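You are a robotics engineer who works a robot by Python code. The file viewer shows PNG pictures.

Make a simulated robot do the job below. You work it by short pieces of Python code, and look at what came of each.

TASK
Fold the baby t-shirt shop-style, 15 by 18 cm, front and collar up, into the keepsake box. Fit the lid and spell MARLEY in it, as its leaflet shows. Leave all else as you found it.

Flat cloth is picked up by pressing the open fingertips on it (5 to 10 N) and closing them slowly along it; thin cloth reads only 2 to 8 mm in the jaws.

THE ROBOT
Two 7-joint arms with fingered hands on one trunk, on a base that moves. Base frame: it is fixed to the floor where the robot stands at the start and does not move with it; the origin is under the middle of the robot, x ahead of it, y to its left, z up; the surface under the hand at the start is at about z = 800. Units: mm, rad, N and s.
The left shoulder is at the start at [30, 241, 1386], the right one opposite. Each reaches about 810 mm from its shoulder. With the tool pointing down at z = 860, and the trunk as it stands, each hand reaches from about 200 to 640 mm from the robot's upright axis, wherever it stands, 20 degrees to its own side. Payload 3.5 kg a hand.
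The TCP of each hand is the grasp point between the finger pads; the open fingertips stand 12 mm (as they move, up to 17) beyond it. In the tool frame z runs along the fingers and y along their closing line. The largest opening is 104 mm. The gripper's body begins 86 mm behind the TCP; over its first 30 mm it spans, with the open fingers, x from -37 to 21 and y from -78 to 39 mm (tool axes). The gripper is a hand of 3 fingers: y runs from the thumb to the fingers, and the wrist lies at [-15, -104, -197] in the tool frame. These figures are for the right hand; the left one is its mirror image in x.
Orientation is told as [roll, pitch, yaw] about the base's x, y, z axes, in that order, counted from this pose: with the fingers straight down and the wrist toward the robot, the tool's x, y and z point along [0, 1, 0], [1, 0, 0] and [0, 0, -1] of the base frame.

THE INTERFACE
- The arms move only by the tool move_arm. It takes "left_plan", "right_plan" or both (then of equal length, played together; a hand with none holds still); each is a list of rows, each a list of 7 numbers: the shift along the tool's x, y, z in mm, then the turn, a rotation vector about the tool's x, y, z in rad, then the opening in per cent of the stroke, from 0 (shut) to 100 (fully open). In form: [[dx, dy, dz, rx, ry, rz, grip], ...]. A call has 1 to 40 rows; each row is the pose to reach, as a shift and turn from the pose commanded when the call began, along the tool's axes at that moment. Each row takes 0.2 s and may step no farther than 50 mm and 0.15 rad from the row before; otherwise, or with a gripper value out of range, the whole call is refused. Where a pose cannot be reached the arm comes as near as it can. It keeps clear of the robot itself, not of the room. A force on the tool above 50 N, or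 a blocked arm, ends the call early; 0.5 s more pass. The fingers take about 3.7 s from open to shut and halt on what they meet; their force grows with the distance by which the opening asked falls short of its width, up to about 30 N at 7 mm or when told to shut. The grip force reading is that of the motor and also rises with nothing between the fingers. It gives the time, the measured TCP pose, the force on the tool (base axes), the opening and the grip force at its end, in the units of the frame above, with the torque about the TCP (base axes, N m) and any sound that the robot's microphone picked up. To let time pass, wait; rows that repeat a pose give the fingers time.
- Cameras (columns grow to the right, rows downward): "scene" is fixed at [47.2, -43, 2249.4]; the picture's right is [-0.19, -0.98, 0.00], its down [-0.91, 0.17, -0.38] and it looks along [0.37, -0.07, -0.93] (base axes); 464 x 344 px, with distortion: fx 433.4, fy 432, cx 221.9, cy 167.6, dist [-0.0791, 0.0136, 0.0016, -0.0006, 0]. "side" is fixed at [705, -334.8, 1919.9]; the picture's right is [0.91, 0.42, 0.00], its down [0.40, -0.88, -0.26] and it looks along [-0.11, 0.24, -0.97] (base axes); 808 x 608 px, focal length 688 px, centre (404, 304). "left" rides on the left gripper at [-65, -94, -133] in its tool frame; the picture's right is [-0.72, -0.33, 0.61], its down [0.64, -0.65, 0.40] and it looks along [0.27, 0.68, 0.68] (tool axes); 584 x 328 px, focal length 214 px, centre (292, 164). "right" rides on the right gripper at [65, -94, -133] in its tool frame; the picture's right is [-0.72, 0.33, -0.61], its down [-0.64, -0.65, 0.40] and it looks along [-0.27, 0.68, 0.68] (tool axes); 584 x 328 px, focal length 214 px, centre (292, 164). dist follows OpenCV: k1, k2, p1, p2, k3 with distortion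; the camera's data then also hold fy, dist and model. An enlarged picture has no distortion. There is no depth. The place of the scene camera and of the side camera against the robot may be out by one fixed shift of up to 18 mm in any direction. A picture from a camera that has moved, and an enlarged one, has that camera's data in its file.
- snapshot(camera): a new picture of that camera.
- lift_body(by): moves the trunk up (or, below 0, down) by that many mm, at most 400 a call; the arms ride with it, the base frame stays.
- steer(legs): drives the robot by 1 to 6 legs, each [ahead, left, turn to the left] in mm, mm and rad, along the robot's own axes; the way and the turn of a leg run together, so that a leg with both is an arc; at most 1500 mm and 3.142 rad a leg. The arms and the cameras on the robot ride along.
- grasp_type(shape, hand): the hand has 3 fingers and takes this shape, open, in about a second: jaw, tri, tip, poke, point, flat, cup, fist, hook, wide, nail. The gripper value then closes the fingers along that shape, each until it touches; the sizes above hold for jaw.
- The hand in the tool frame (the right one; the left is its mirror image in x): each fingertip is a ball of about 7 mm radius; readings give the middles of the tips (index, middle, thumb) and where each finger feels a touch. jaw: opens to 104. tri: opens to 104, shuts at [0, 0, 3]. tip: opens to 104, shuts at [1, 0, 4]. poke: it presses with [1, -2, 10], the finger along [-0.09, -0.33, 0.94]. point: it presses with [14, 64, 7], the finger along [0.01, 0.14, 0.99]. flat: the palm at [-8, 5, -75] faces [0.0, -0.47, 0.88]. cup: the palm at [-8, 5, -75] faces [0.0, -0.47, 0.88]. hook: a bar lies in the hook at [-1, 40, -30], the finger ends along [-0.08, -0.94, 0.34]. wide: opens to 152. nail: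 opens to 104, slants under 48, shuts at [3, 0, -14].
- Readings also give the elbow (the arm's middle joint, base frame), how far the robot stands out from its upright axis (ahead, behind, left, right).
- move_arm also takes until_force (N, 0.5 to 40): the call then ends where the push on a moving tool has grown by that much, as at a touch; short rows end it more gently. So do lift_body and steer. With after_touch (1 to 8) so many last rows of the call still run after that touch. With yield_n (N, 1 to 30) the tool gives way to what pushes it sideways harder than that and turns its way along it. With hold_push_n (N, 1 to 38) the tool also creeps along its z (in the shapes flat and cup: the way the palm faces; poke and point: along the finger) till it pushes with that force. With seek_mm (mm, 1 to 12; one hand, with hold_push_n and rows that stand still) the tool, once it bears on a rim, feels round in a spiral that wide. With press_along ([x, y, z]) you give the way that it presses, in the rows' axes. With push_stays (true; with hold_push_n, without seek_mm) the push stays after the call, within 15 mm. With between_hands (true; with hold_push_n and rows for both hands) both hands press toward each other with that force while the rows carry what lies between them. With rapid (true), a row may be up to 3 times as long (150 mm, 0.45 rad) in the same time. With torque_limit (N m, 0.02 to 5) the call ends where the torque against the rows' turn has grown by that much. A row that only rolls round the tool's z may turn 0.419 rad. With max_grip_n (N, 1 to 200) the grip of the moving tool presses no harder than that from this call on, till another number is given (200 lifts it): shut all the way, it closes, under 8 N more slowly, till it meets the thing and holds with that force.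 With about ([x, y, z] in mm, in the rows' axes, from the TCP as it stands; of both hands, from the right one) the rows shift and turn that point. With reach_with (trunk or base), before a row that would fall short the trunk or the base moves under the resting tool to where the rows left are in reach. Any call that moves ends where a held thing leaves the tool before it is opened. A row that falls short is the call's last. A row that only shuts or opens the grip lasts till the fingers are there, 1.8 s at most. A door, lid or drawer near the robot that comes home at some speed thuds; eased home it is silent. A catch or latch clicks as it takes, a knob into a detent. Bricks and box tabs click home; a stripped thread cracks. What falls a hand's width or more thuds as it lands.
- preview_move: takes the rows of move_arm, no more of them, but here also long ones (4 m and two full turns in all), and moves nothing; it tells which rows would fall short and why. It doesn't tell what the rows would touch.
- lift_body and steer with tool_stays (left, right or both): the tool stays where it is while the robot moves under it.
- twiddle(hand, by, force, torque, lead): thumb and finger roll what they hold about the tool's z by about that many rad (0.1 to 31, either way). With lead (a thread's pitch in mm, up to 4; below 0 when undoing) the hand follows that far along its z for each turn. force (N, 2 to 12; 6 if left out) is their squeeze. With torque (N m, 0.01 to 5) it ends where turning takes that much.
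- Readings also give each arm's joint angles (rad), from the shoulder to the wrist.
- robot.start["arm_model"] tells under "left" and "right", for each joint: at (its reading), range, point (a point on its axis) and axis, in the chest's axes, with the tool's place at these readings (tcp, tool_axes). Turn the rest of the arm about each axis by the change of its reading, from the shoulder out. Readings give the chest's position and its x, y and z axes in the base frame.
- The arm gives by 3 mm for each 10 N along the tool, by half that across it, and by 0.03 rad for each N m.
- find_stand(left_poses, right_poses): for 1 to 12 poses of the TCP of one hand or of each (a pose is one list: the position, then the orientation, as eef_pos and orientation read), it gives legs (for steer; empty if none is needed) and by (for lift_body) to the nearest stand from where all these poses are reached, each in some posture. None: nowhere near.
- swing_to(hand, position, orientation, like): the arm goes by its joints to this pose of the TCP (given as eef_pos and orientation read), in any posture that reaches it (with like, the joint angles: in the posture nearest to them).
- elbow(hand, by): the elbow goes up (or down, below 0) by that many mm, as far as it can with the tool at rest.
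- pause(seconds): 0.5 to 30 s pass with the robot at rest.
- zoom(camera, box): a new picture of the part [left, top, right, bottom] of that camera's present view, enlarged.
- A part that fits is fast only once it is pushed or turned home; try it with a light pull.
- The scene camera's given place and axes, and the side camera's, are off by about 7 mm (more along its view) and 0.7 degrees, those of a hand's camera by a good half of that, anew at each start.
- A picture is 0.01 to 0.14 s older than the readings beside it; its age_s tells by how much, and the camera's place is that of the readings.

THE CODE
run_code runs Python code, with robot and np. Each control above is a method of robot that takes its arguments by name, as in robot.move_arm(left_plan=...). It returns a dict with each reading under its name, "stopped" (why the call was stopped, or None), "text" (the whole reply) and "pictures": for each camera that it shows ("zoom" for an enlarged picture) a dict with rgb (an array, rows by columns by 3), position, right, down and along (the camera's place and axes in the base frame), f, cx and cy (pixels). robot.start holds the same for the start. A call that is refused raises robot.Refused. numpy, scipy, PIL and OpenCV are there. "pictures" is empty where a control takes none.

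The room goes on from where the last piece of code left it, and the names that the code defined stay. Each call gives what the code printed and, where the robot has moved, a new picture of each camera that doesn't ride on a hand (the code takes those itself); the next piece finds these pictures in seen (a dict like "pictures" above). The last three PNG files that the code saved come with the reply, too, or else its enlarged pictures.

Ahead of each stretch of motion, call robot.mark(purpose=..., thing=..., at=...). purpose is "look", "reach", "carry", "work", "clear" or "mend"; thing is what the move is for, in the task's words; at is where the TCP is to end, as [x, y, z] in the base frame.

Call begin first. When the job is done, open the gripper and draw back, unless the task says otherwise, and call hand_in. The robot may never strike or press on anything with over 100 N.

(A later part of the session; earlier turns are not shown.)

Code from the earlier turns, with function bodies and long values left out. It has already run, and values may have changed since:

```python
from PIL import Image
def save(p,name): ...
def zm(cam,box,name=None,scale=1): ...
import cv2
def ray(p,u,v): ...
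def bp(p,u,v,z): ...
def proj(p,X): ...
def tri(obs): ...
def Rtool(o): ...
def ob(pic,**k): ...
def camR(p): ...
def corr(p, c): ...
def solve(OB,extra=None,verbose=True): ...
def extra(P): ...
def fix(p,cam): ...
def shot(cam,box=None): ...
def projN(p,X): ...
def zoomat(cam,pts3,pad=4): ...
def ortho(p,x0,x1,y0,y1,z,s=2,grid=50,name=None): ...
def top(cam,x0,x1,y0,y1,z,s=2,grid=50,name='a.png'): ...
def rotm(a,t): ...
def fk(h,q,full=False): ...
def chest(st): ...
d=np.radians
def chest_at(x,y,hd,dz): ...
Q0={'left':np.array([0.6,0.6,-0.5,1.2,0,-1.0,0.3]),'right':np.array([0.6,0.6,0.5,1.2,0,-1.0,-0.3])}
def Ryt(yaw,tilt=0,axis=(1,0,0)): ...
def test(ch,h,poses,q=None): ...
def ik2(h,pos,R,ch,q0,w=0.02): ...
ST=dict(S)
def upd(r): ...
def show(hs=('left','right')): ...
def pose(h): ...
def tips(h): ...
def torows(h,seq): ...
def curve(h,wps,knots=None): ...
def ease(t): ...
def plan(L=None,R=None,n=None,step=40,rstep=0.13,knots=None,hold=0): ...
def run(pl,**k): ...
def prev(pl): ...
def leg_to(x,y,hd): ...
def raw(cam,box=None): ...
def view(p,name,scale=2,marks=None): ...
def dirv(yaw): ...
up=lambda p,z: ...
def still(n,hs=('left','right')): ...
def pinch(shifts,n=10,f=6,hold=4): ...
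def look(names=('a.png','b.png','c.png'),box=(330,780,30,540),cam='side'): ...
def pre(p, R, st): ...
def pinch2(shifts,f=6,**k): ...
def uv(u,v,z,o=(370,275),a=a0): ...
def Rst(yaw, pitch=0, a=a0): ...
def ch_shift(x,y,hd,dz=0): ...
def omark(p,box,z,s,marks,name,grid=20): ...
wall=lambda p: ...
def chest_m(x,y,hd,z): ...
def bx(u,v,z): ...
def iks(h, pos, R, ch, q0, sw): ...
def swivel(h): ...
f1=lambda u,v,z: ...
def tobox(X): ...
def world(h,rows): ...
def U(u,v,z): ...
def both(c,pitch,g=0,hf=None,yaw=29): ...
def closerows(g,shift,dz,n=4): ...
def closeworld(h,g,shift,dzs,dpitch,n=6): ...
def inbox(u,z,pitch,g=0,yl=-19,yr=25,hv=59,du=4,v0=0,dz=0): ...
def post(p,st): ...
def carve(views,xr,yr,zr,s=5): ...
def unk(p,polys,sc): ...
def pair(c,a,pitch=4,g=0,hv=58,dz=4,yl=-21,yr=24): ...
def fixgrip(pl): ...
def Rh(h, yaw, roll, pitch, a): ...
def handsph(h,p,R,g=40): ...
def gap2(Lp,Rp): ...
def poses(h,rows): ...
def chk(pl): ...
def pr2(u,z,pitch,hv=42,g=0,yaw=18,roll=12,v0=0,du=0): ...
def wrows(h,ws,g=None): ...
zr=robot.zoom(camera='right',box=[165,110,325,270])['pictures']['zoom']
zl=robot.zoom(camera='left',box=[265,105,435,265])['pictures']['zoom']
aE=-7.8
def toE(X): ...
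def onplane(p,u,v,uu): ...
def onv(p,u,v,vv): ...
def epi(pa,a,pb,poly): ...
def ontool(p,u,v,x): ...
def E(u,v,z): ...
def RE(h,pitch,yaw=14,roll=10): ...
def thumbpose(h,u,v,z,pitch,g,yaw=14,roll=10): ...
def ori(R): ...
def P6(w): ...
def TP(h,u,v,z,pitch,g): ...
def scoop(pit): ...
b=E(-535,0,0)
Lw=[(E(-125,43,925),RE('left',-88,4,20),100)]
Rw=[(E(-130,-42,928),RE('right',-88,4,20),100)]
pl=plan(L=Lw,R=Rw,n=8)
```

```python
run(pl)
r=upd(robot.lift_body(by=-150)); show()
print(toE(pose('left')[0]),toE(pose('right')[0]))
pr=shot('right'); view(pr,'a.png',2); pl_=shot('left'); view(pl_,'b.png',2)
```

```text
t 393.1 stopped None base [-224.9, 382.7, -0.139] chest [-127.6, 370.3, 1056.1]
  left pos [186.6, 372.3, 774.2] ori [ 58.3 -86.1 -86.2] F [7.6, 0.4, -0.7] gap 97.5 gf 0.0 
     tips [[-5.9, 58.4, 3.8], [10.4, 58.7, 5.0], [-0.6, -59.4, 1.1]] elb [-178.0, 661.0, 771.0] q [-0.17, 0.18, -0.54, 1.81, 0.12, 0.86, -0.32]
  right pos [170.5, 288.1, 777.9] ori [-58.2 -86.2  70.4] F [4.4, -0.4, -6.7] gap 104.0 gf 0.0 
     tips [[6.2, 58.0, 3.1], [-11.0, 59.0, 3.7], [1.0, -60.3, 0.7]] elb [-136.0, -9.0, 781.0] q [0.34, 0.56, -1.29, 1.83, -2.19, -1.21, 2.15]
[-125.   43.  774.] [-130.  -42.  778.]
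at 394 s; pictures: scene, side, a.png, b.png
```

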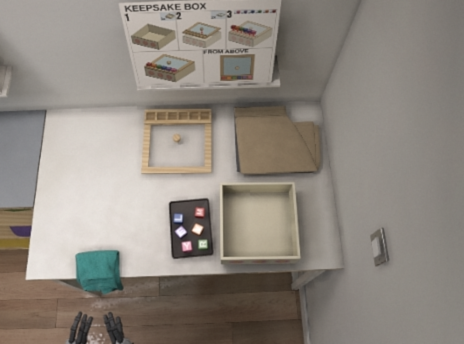

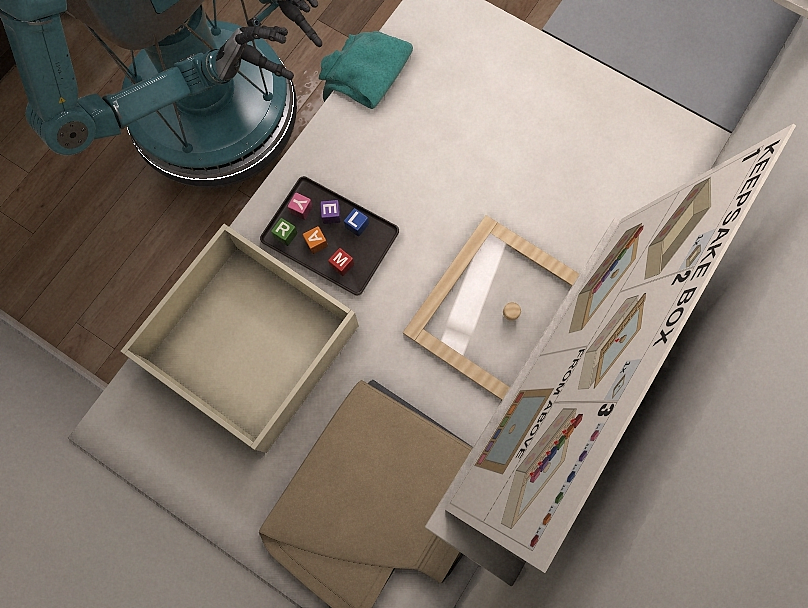

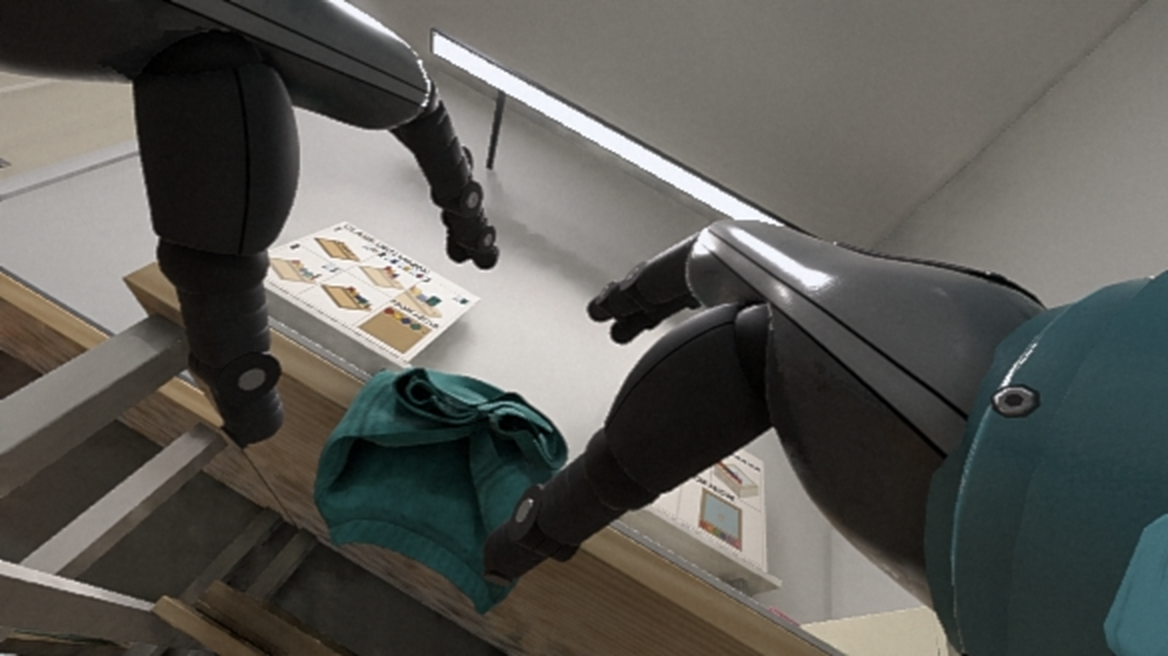

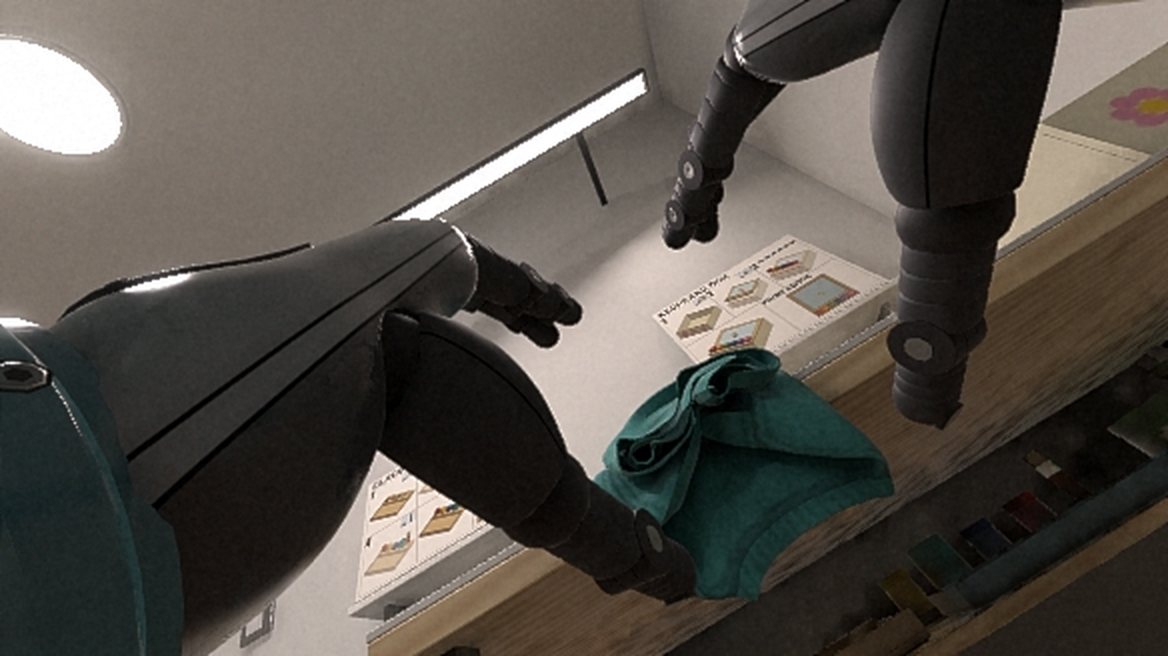

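```python
F4={'Ltip':((370,421),(660,565),(335,546),(757,600)),'Rtip':((565,611),(870,370),(483,612),(893,494)),'Lsh':((337,262),(509,583),(322,452),None),'Lsh2':((340,340),(572,591),(315,497),None),'hemL':((424,168),(420,467),None,(635,478))}
for k,o in F4.items():
    obs=[(p,a[0]/2,a[1]/2) for p,a in zip((zr,zl,pr,pl_),o) if a]
    X,e=tri(obs); print(k,toE(X),np.round(e,1))
pit=-95
Lw=[TP('left',-80,46,712,-93,100),TP('left',-40,46,713,pit,100),TP('left',-8,45,716,pit,100)]
Rw=[TP('right',-88,-43,720,-93,100),TP('right',-52,-43,721,pit,100),TP('right',-20,-43,723,pit,100)]
pl=plan(L=Lw,R=Rw,n=8); chk(pl); prev(pl)
# overlay the thumb paths
for p,nm in((pr,'a.png'),(pl_,'b.png')):
    im=cv2.resize(p['rgb'].astype(np.uint8),None,fx=2,fy=2,interpolation=cv2.INTER_CUBIC)
    for X in [E(u,45,715) for u in(-40,-30,-20,-8)]+[E(u,-43,722) for u in(-55,-45,-35,-20)]:
        q=projN(p,X[None])[0]*2; cv2.circle(im,(int(q[0]),int(q[1])),int(14*214/np.linalg.norm(X-p['position'])),(255,0,0),1)
    Image.fromarray(im).save(nm)
```

```text
Ltip [-18.  23. 710.] [3.6 4.2 1.9 1.6]
Rtip [-28. -57. 716.] [4.1 4.6 2.  0.9]
Lsh [-25.  58. 741.] [4.4 4.2 2. ]
Lsh2 [-18.  46. 722.] [3.1 3.1 1.9]
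hemL [-38.  49. 785.] [3.5 0.7 3.3]
gap [24, 23, 22, 22, 23, 23, 22, 22]
{'left_plan': 8, 'right_plan': 8} every row is in reach
left fingertips at the last pose, as now bent (base frame): [[287.0, 347.0, 832.0], [295.0, 361.0, 835.0], [302.0, 359.0, 716.0]]
right fingertips at the last pose, as now bent (base frame): [[266.0, 289.0, 839.0], [270.0, 273.0, 842.0], [277.0, 273.0, 722.0]]
at 396 s; pictures: scene, side, a.png, b.png
```

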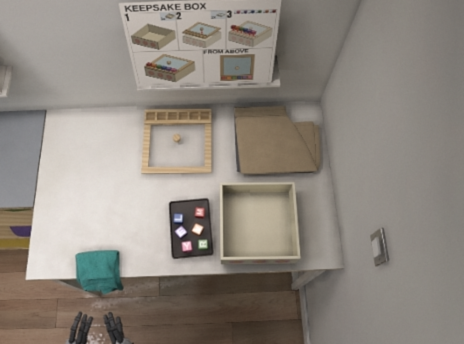

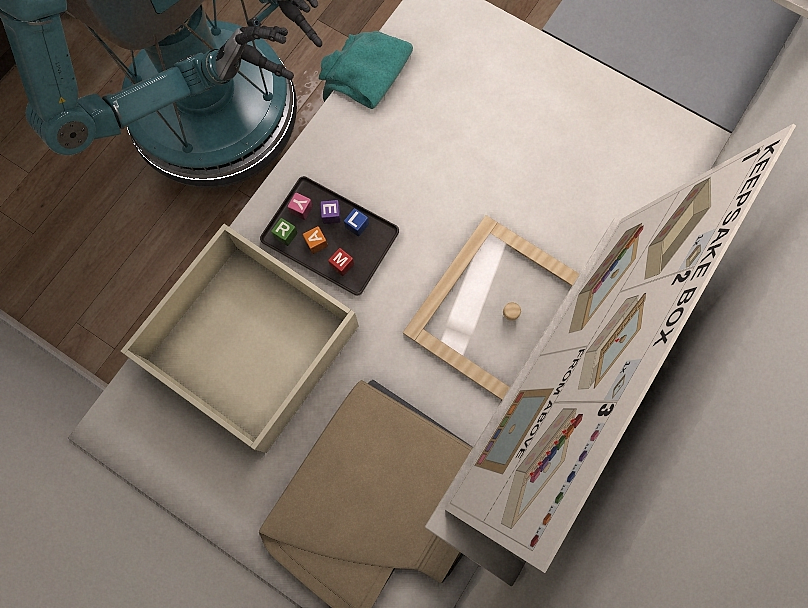

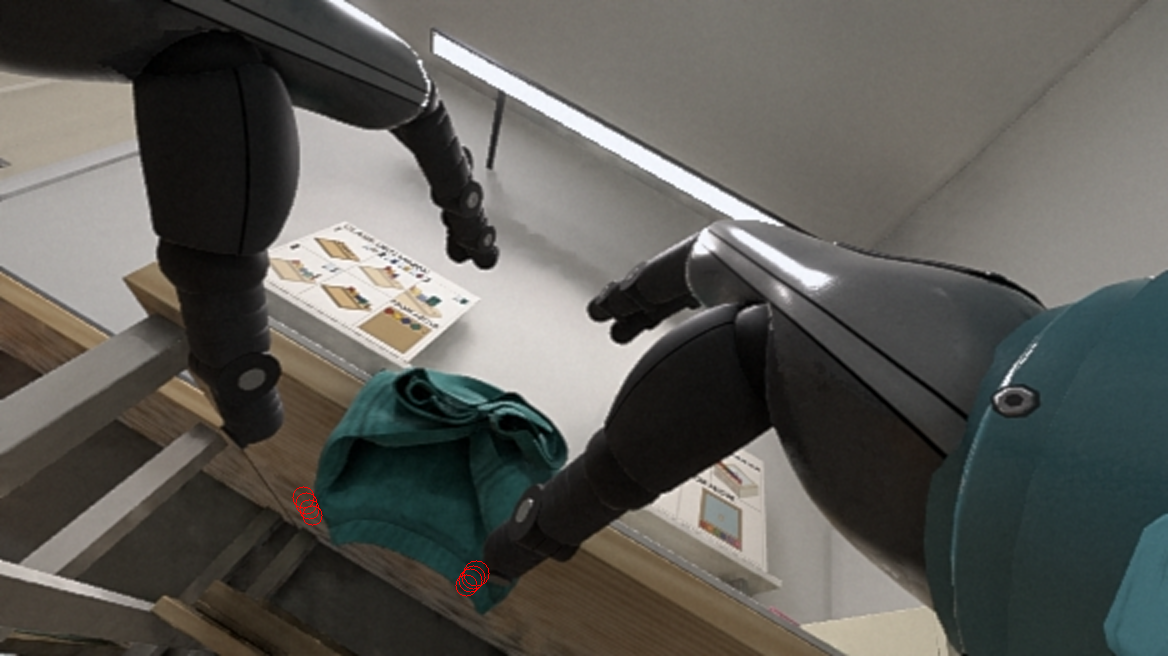

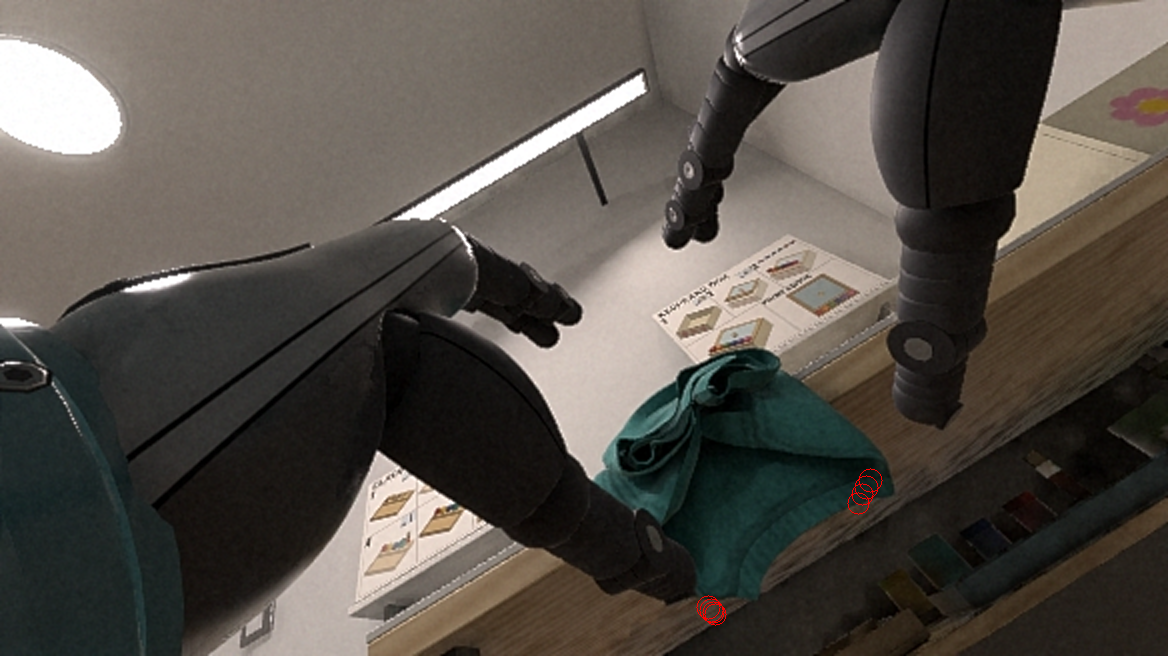

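```python
pit=-100
Lw=[TP('left',-78,45,706,-96,100),TP('left',-35,44,706,pit,100),TP('left',-12,43,708,pit,100),TP('left',1,42,717,pit,100)]
Rw=[TP('right',-84,-43,708,-96,100),TP('right',-43,-42,707,pit,100),TP('right',-20,-42,708,pit,100),TP('right',-7,-42,717,pit,100)]
pl=plan(L=Lw,R=Rw,n=9); chk(pl)
t=robot.preview_move(**pl)['text']; print(t)
if t.startswith('every row'):
    run(pl); show()
    print([toE(x) for x in tips('left')],[toE(x) for x in tips('right')])
    pr=shot('right'); view(pr,'a.png',2); pl_=shot('left'); view(pl_,'b.png',2)
    top('side',180,520,180,430,812,3,25,'c.png')
```

```text
gap [24, 23, 21, 20, 19, 19, 18, 17, 17]
every row is in reach
left fingertips at the last pose, as now bent (base frame): [[285.0, 344.0, 831.0], [294.0, 358.0, 834.0], [310.0, 354.0, 717.0]]
right fingertips at the last pose, as now bent (base frame): [[269.0, 290.0, 831.0], [273.0, 273.0, 834.0], [291.0, 273.0, 716.0]]
t 400.4 stopped None base [-224.8, 382.7, -0.139] chest [-127.5, 370.2, 1056.0]
  left pos [297.4, 352.4, 775.3] ori [ 143.4  -78.1 -171.1] F [7.6, 0.5, -0.4] gap 97.5 gf 0.1 
     tips [[-5.9, 58.4, 3.8], [10.4, 58.7, 5.0], [-0.6, -59.4, 1.1]] elb [-55.0, 614.0, 748.0] q [0.26, 0.08, -0.52, 1.34, 0.1, 1.09, -0.22]
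  right pos [278.4, 277.6, 775.3] ori [-142.3  -78.1  154.3] F [4.8, -0.1, -6.4] gap 104.0 gf 0.0 
     tips [[6.2, 58.0, 3.1], [-11.0, 59.0, 3.7], [1.0, -60.3, 0.7]] elb [-50.0, 28.0, 780.0] q [0.62, 0.39, -1.26, 1.37, -2.26, -1.33, 2.42]
[array([-23.,  28., 832.]), array([-16.,  43., 835.]), array([ -0.,  41., 717.])] [array([-32., -28., 832.]), array([-26., -43., 835.]), array([ -9., -41., 716.])]
at 402 s; pictures: scene, side, a.png, b.png, c.png
```

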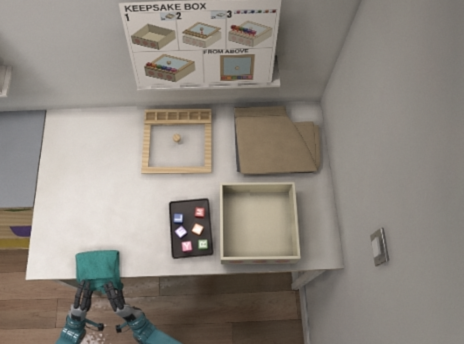

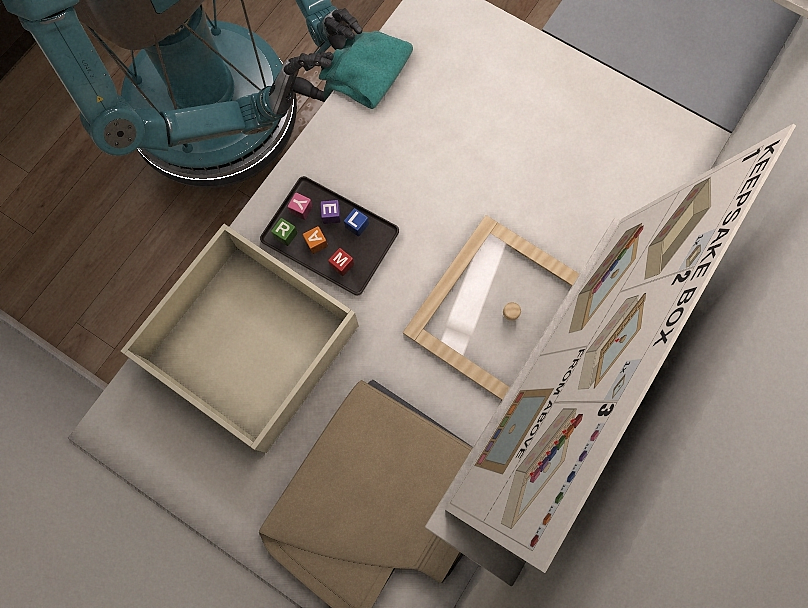

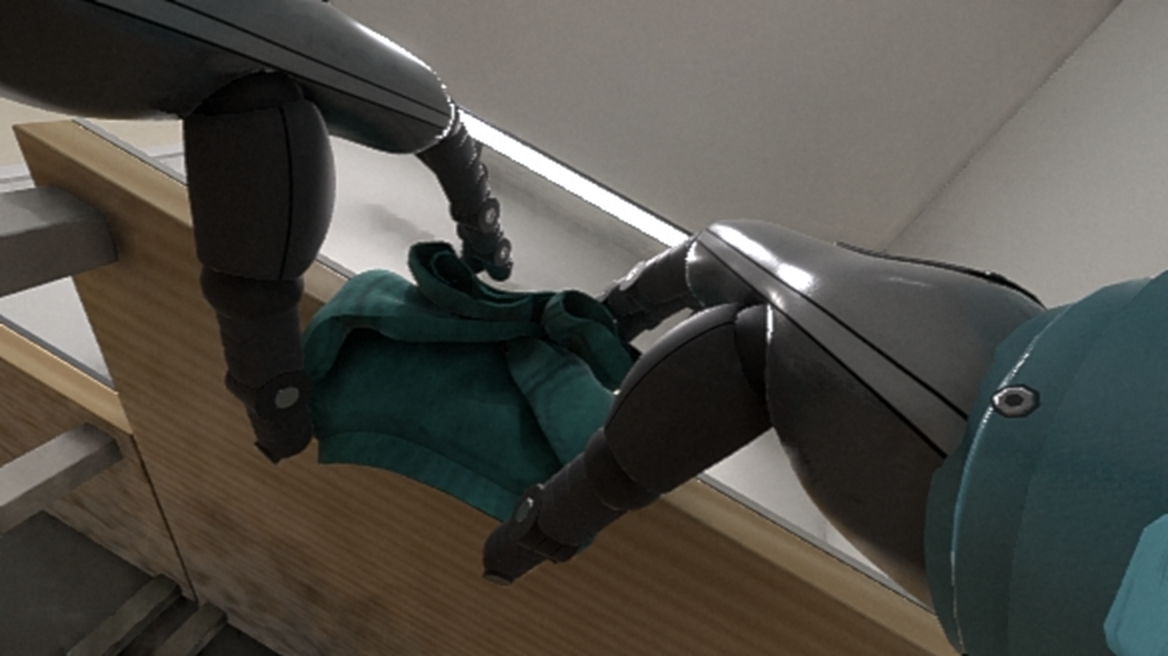

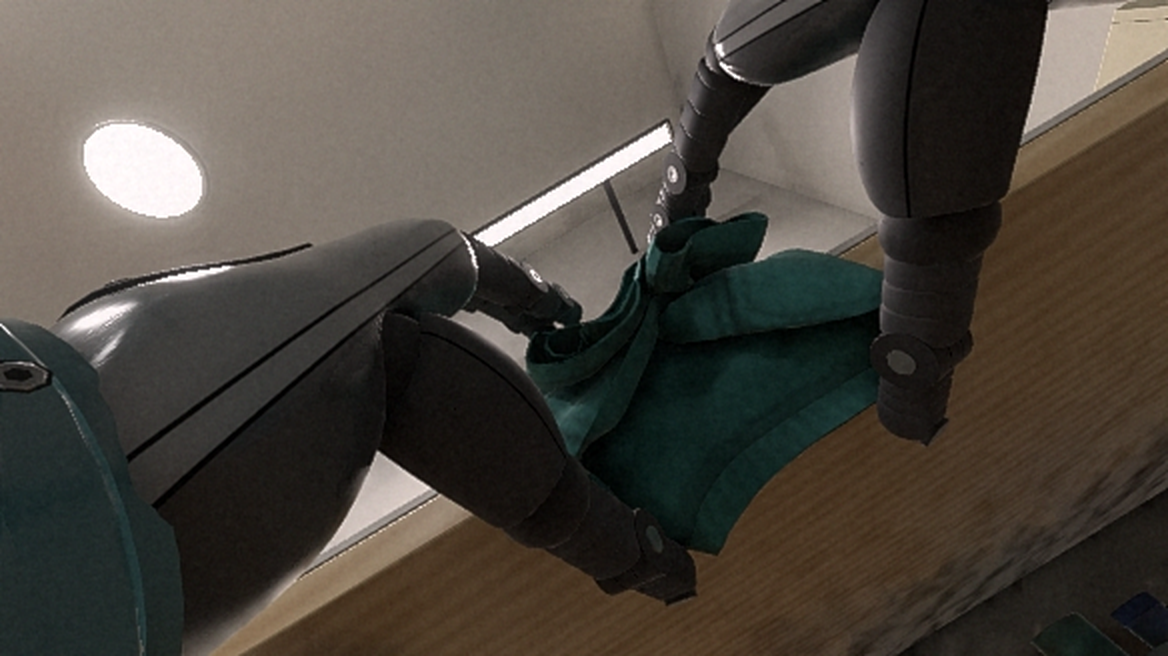

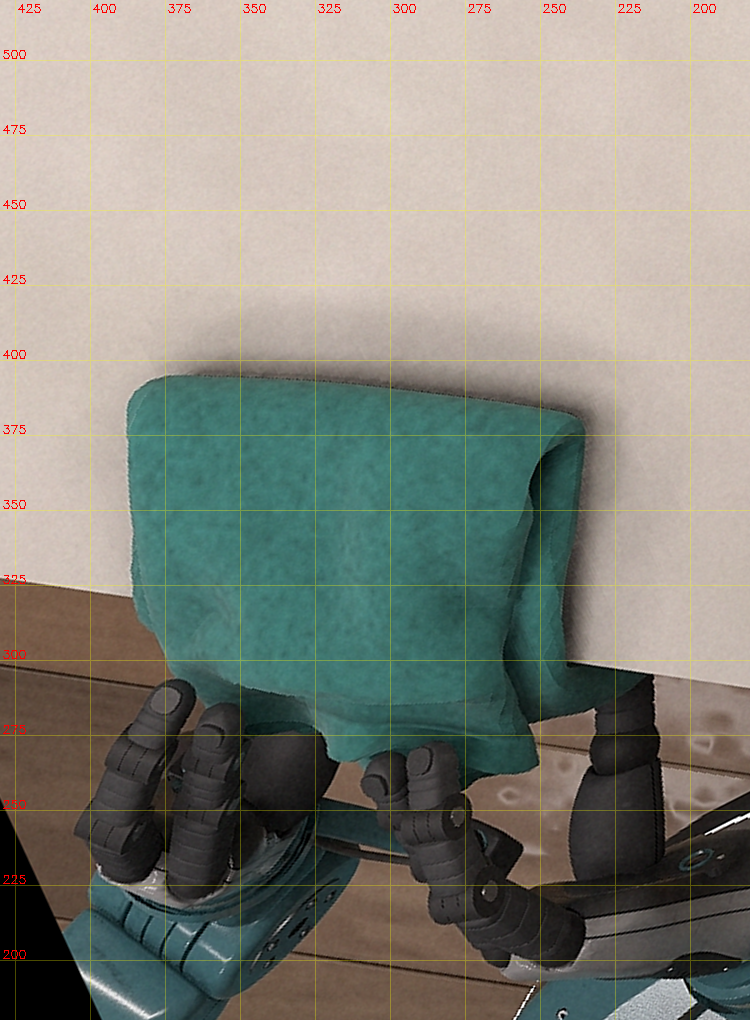

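```python
robot.mark(purpose='reach',thing='baby t-shirt: scoop its open end into the jaws',at=[283,270,820])
Lw=[TP('left',-11,37,727,-100,100),TP('left',-28,36,740,-100,92),TP('left',-39,37,757,-99,80),TP('left',-34,39,775,-96,68),TP('left',-20,41,789,-91,56)]
Rw=[TP('right',-20,-43,726,-100,100),TP('right',-35,-45,740,-100,92),TP('right',-44,-46,757,-99,80),TP('right',-37,-46,775,-96,68),TP('right',-20,-46,789,-91,56)]
pl=plan(L=Lw,R=Rw,n=14); chk(pl)
t=robot.preview_move(**pl)['text']; print(t[:60])
if t.startswith('every row'):
    run(pl); show()
    print([toE(x) for x in tips('left')],[toE(x) for x in tips('right')])
    pr=shot('right'); view(pr,'a.png',2); pl_=shot('left'); view(pl_,'b.png',2)
    top('side',180,520,180,430,812,3,25,'c.png')
```

```text
gap [15, 14, 14, 13, 14, 15, 16, 18, 19, 20, 21, 22, 22, 23]
every row is in reach
left fingertips at the last pose, as n
t 405.4 stopped None base [-224.8, 382.7, -0.139] chest [-127.5, 370.2, 1056.0]
  left pos [286.8, 354.3, 824.8] ori [ 103.6  -85.6 -131.3] F [7.7, 0.3, -0.6] gap 56.2 gf 0.1 
     tips [[-5.6, 39.7, 3.8], [11.0, 33.3, 3.1], [0.1, -31.1, 2.8]] elb [-100.0, 630.0, 749.0] q [0.11, 0.11, -0.49, 1.77, 0.14, 0.68, -0.25]
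  right pos [275.8, 271.6, 824.6] ori [-100.4  -85.3  112.6] F [4.3, 0.1, -6.4] gap 57.5 gf 0.0 
     tips [[6.1, 36.4, 3.9], [-10.6, 36.4, 3.9], [0.2, -36.3, 3.2]] elb [-72.0, -10.0, 790.0] q [0.56, 0.52, -1.18, 1.77, -2.05, -1.05, 2.22]
[array([-23.,  30., 864.]), array([-18.,  46., 859.]), array([-19.,  40., 794.])] [array([-23., -35., 860.]), array([-17., -50., 862.]), array([-19., -46., 788.])]
at 406 s; pictures: scene, side, a.png, b.png, c.png
```

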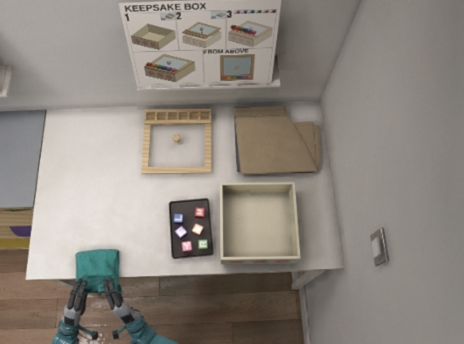

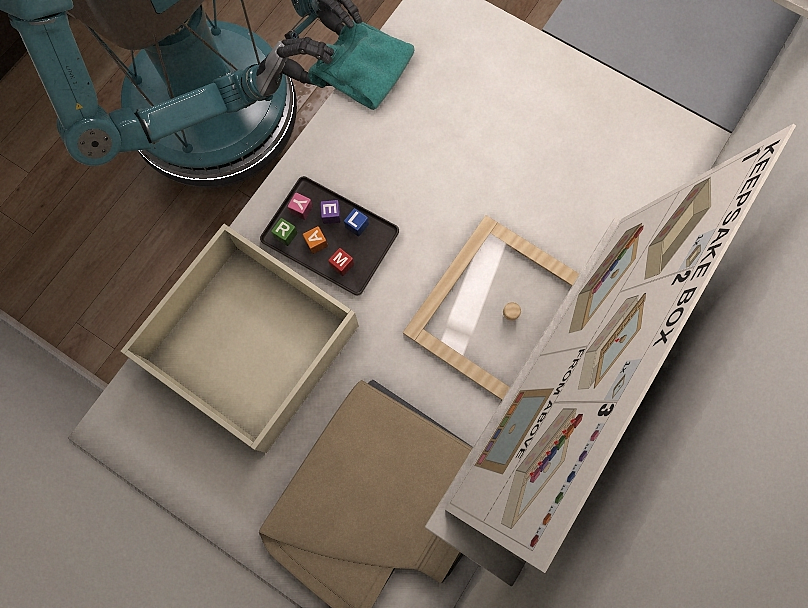

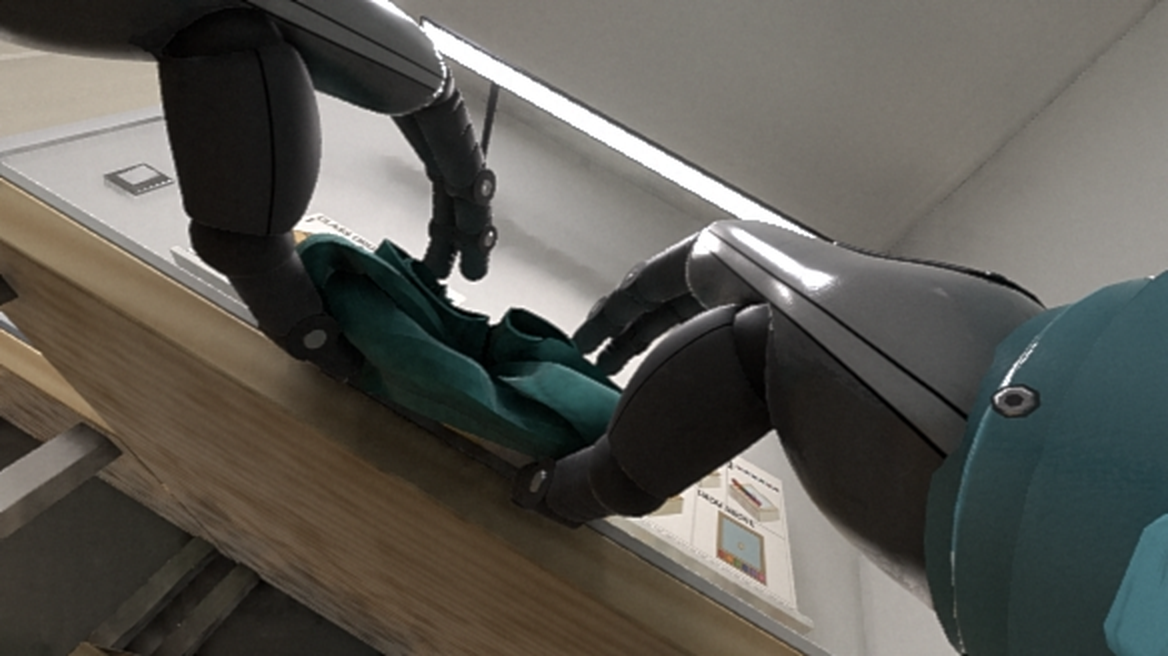

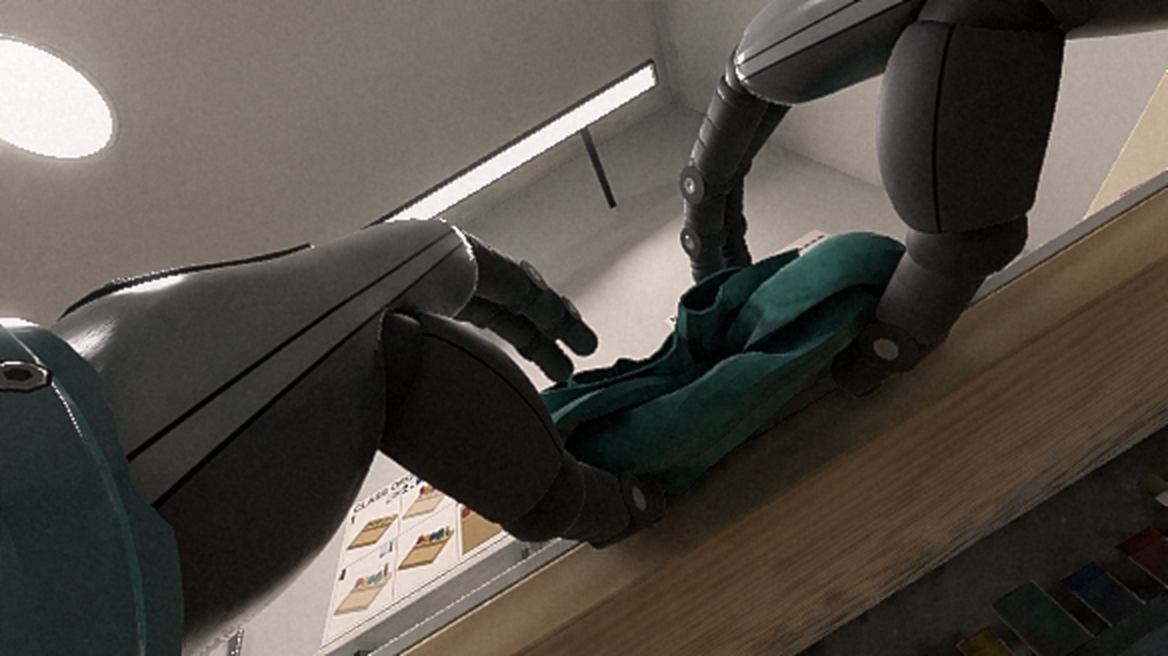

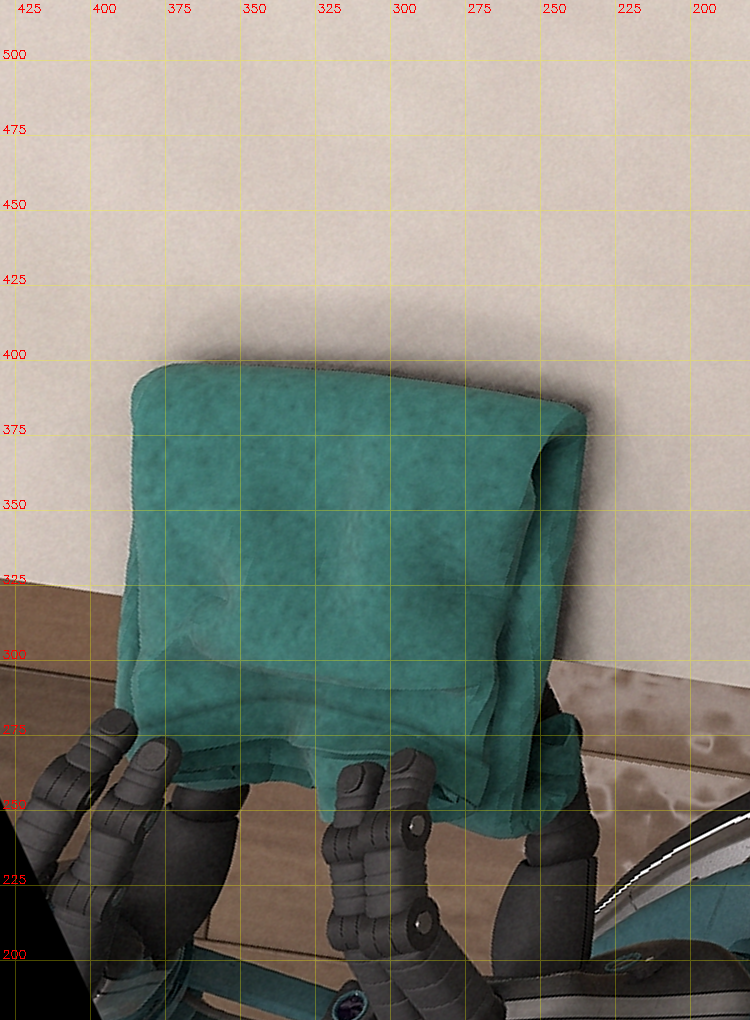

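```python
robot.mark(purpose='work',thing='baby t-shirt: grip both halves at the open end',at=[285,268,800])
Lw=[TP('left',-18,39,784,-78,48),TP('left',-14.5,38,783,-70,32),TP('left',-14.5,38,787,-70,16),TP('left',-16,38,794,-72,0)]
Rw=[TP('right',-18,-46,783,-78,48),TP('right',-14.5,-46,783,-70,32),TP('right',-14.5,-46,787,-70,16),TP('right',-16,-46,794,-72,0)]
pl=fixgrip(plan(L=Lw,R=Rw,n=14,hold=4)); chk(pl); print([round(r_[6]) for r_ in pl['left_plan']])
t=robot.preview_move(**pl)['text']; print(t[:60])
if t.startswith('every row'):
    run(pl); show()
    print([toE(x) for x in tips('left')],[toE(x) for x in tips('right')])
    pr=shot('right'); view(pr,'a.png',2); pl_=shot('left'); view(pl_,'b.png',2)
    top('side',180,520,180,430,812,3,25,'c.png')
```

```text
gap [23, 22, 22, 22, 22, 21, 21, 21, 21, 21, 21, 22, 23, 23, 23, 23, 23, 23]
[56, 56, 55, 54, 53, 51, 49, 47, 44, 40, 34, 16, 0, 0, 0, 0, 0, 0]
every row is in reach
left fingertips at the last pose, as n
t 409.9 stopped None base [-224.9, 382.7, -0.139] chest [-128.0, 370.3, 1056.1]
  left pos [293.7, 352.9, 803.6] ori [ -7.6 -73.1 -20.8] F [5.4, 0.1, 3.4] gap 10.0 gf 29.4 
     tips [[-13.2, 10.7, 4.0], [10.5, 13.5, 3.6], [-2.9, -6.4, 0.2]] elb [-131.0, 614.0, 753.0] q [0.01, 0.04, -0.42, 1.96, 0.21, 0.23, -0.26]
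  right pos [282.5, 269.2, 803.7] ori [  8.  -73.4   4.9] F [3.8, -0.1, -2.7] gap 9.0 gf 29.8 
     tips [[5.8, 12.6, 4.0], [-9.9, 11.4, 3.4], [2.9, -4.1, 0.3]] elb [-96.0, -13.0, 787.0] q [0.47, 0.55, -1.07, 1.97, -1.65, -0.83, 1.97]
[array([-14.,  24., 813.]), array([ -6.,  46., 815.]), array([-19.,  36., 798.])] [array([-11., -38., 815.]), array([ -6., -53., 813.]), array([-18., -43., 800.])]
at 410 s; pictures: scene, side, a.png, b.png, c.png
```

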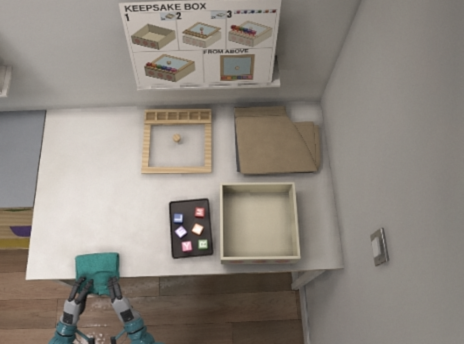

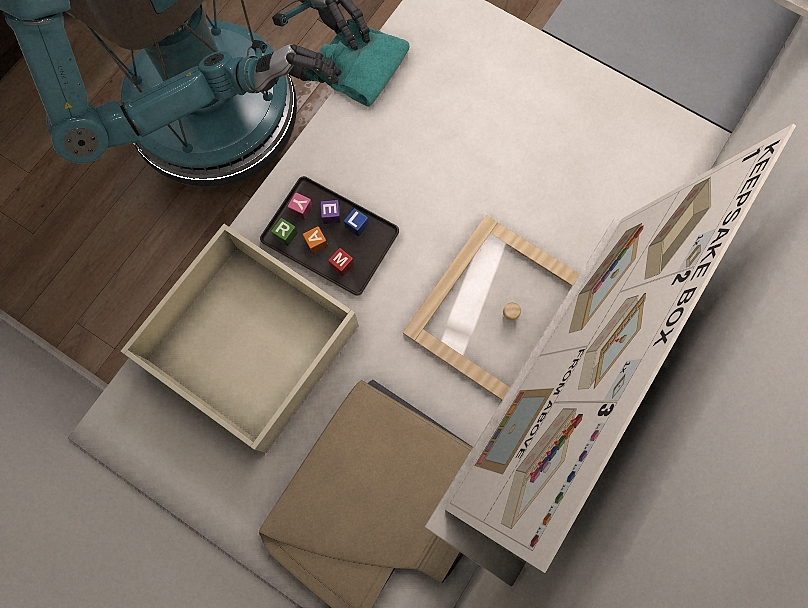

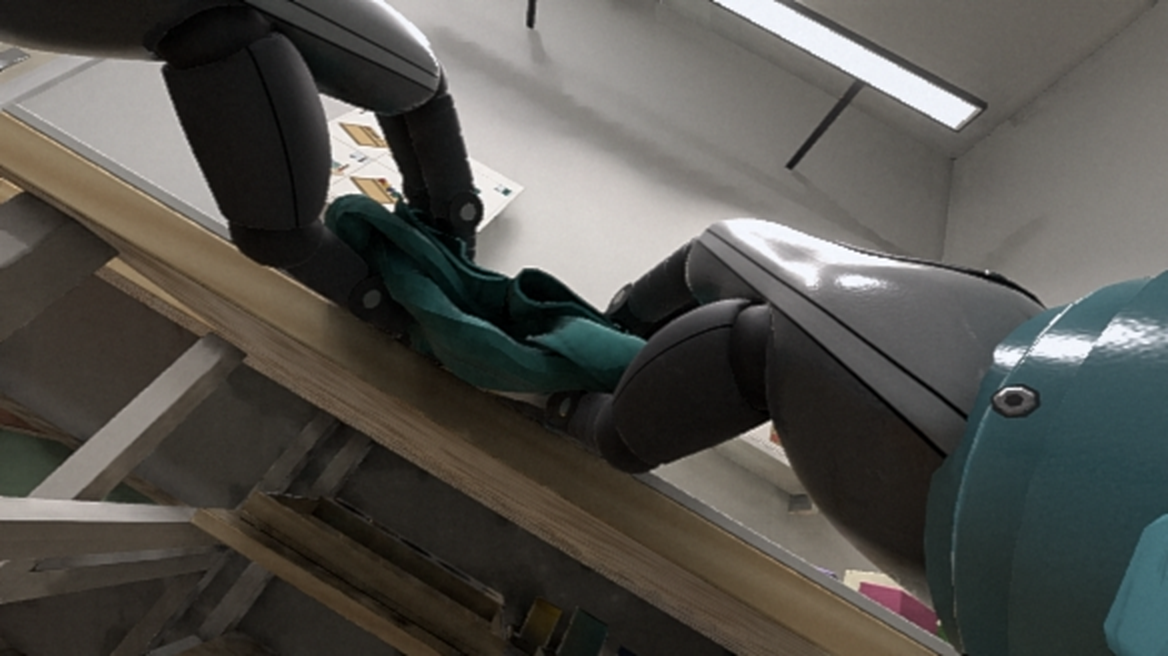

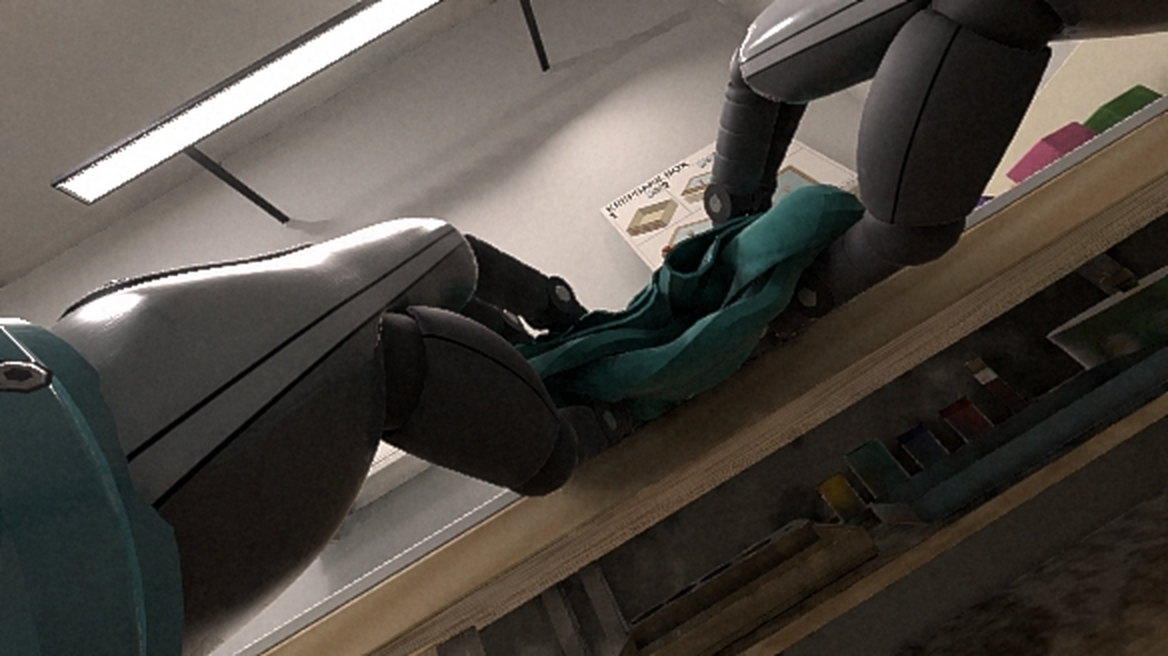

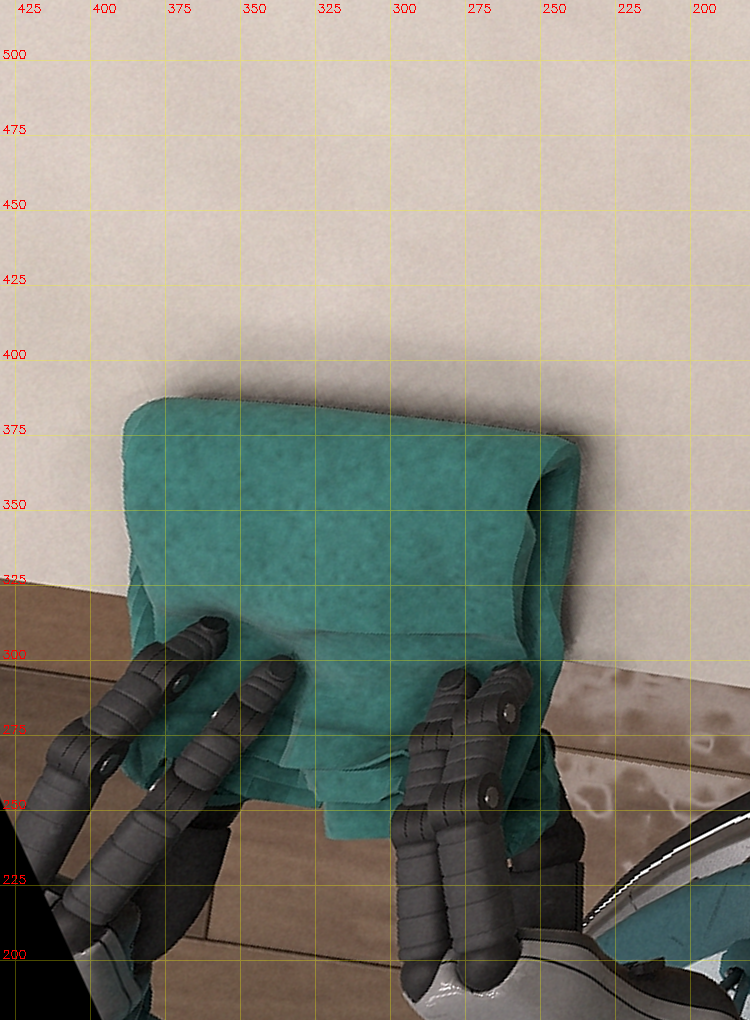

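```python
robot.mark(purpose='carry',thing='baby t-shirt into the keepsake box',at=[float(x) for x in bx(3,-41,830)])
r=upd(robot.lift_body(by=300)); show()
pr=shot('right'); view(pr,'a.png',2); pl_=shot('left'); view(pl_,'b.png',2)
c=(pose('left')[0]+pose('right')[0])/2
z=zoomat('side',[c+[a,b_,e_] for a in(-90,110) for b_ in(-100,100) for e_ in(-90,30)]); view(z,'c.png',1)
```

```text
t 414.2 stopped None base [-224.8, 382.7, -0.139] chest [-212.4, 381.9, 1355.4]
  left pos [294.2, 352.6, 1100.3] ori [ -5.7 -73.  -22.6] F [6.5, -0.2, -1.0] gap 7.2 gf 29.8 
     tips [[-7.0, 13.0, 3.7], [10.4, 11.5, 3.9], [-1.2, -5.1, 1.1]] elb [-137.0, 605.0, 1053.0] q [0.03, 0.0, -0.37, 1.7, 0.13, 0.23, -0.1]
  right pos [283.1, 269.6, 1101.4] ori [  7.9 -73.3   5. ] F [4.4, 0.9, -6.3] gap 7.5 gf 29.5 
     tips [[4.3, 12.8, 4.5], [-10.2, 10.2, 3.2], [1.8, -4.1, 0.4]] elb [-136.0, 25.0, 1089.0] q [0.35, 0.42, -0.95, 1.7, -1.7, -0.67, 2.15]
at 415 s; pictures: scene, side, a.png, b.png, c.png
```

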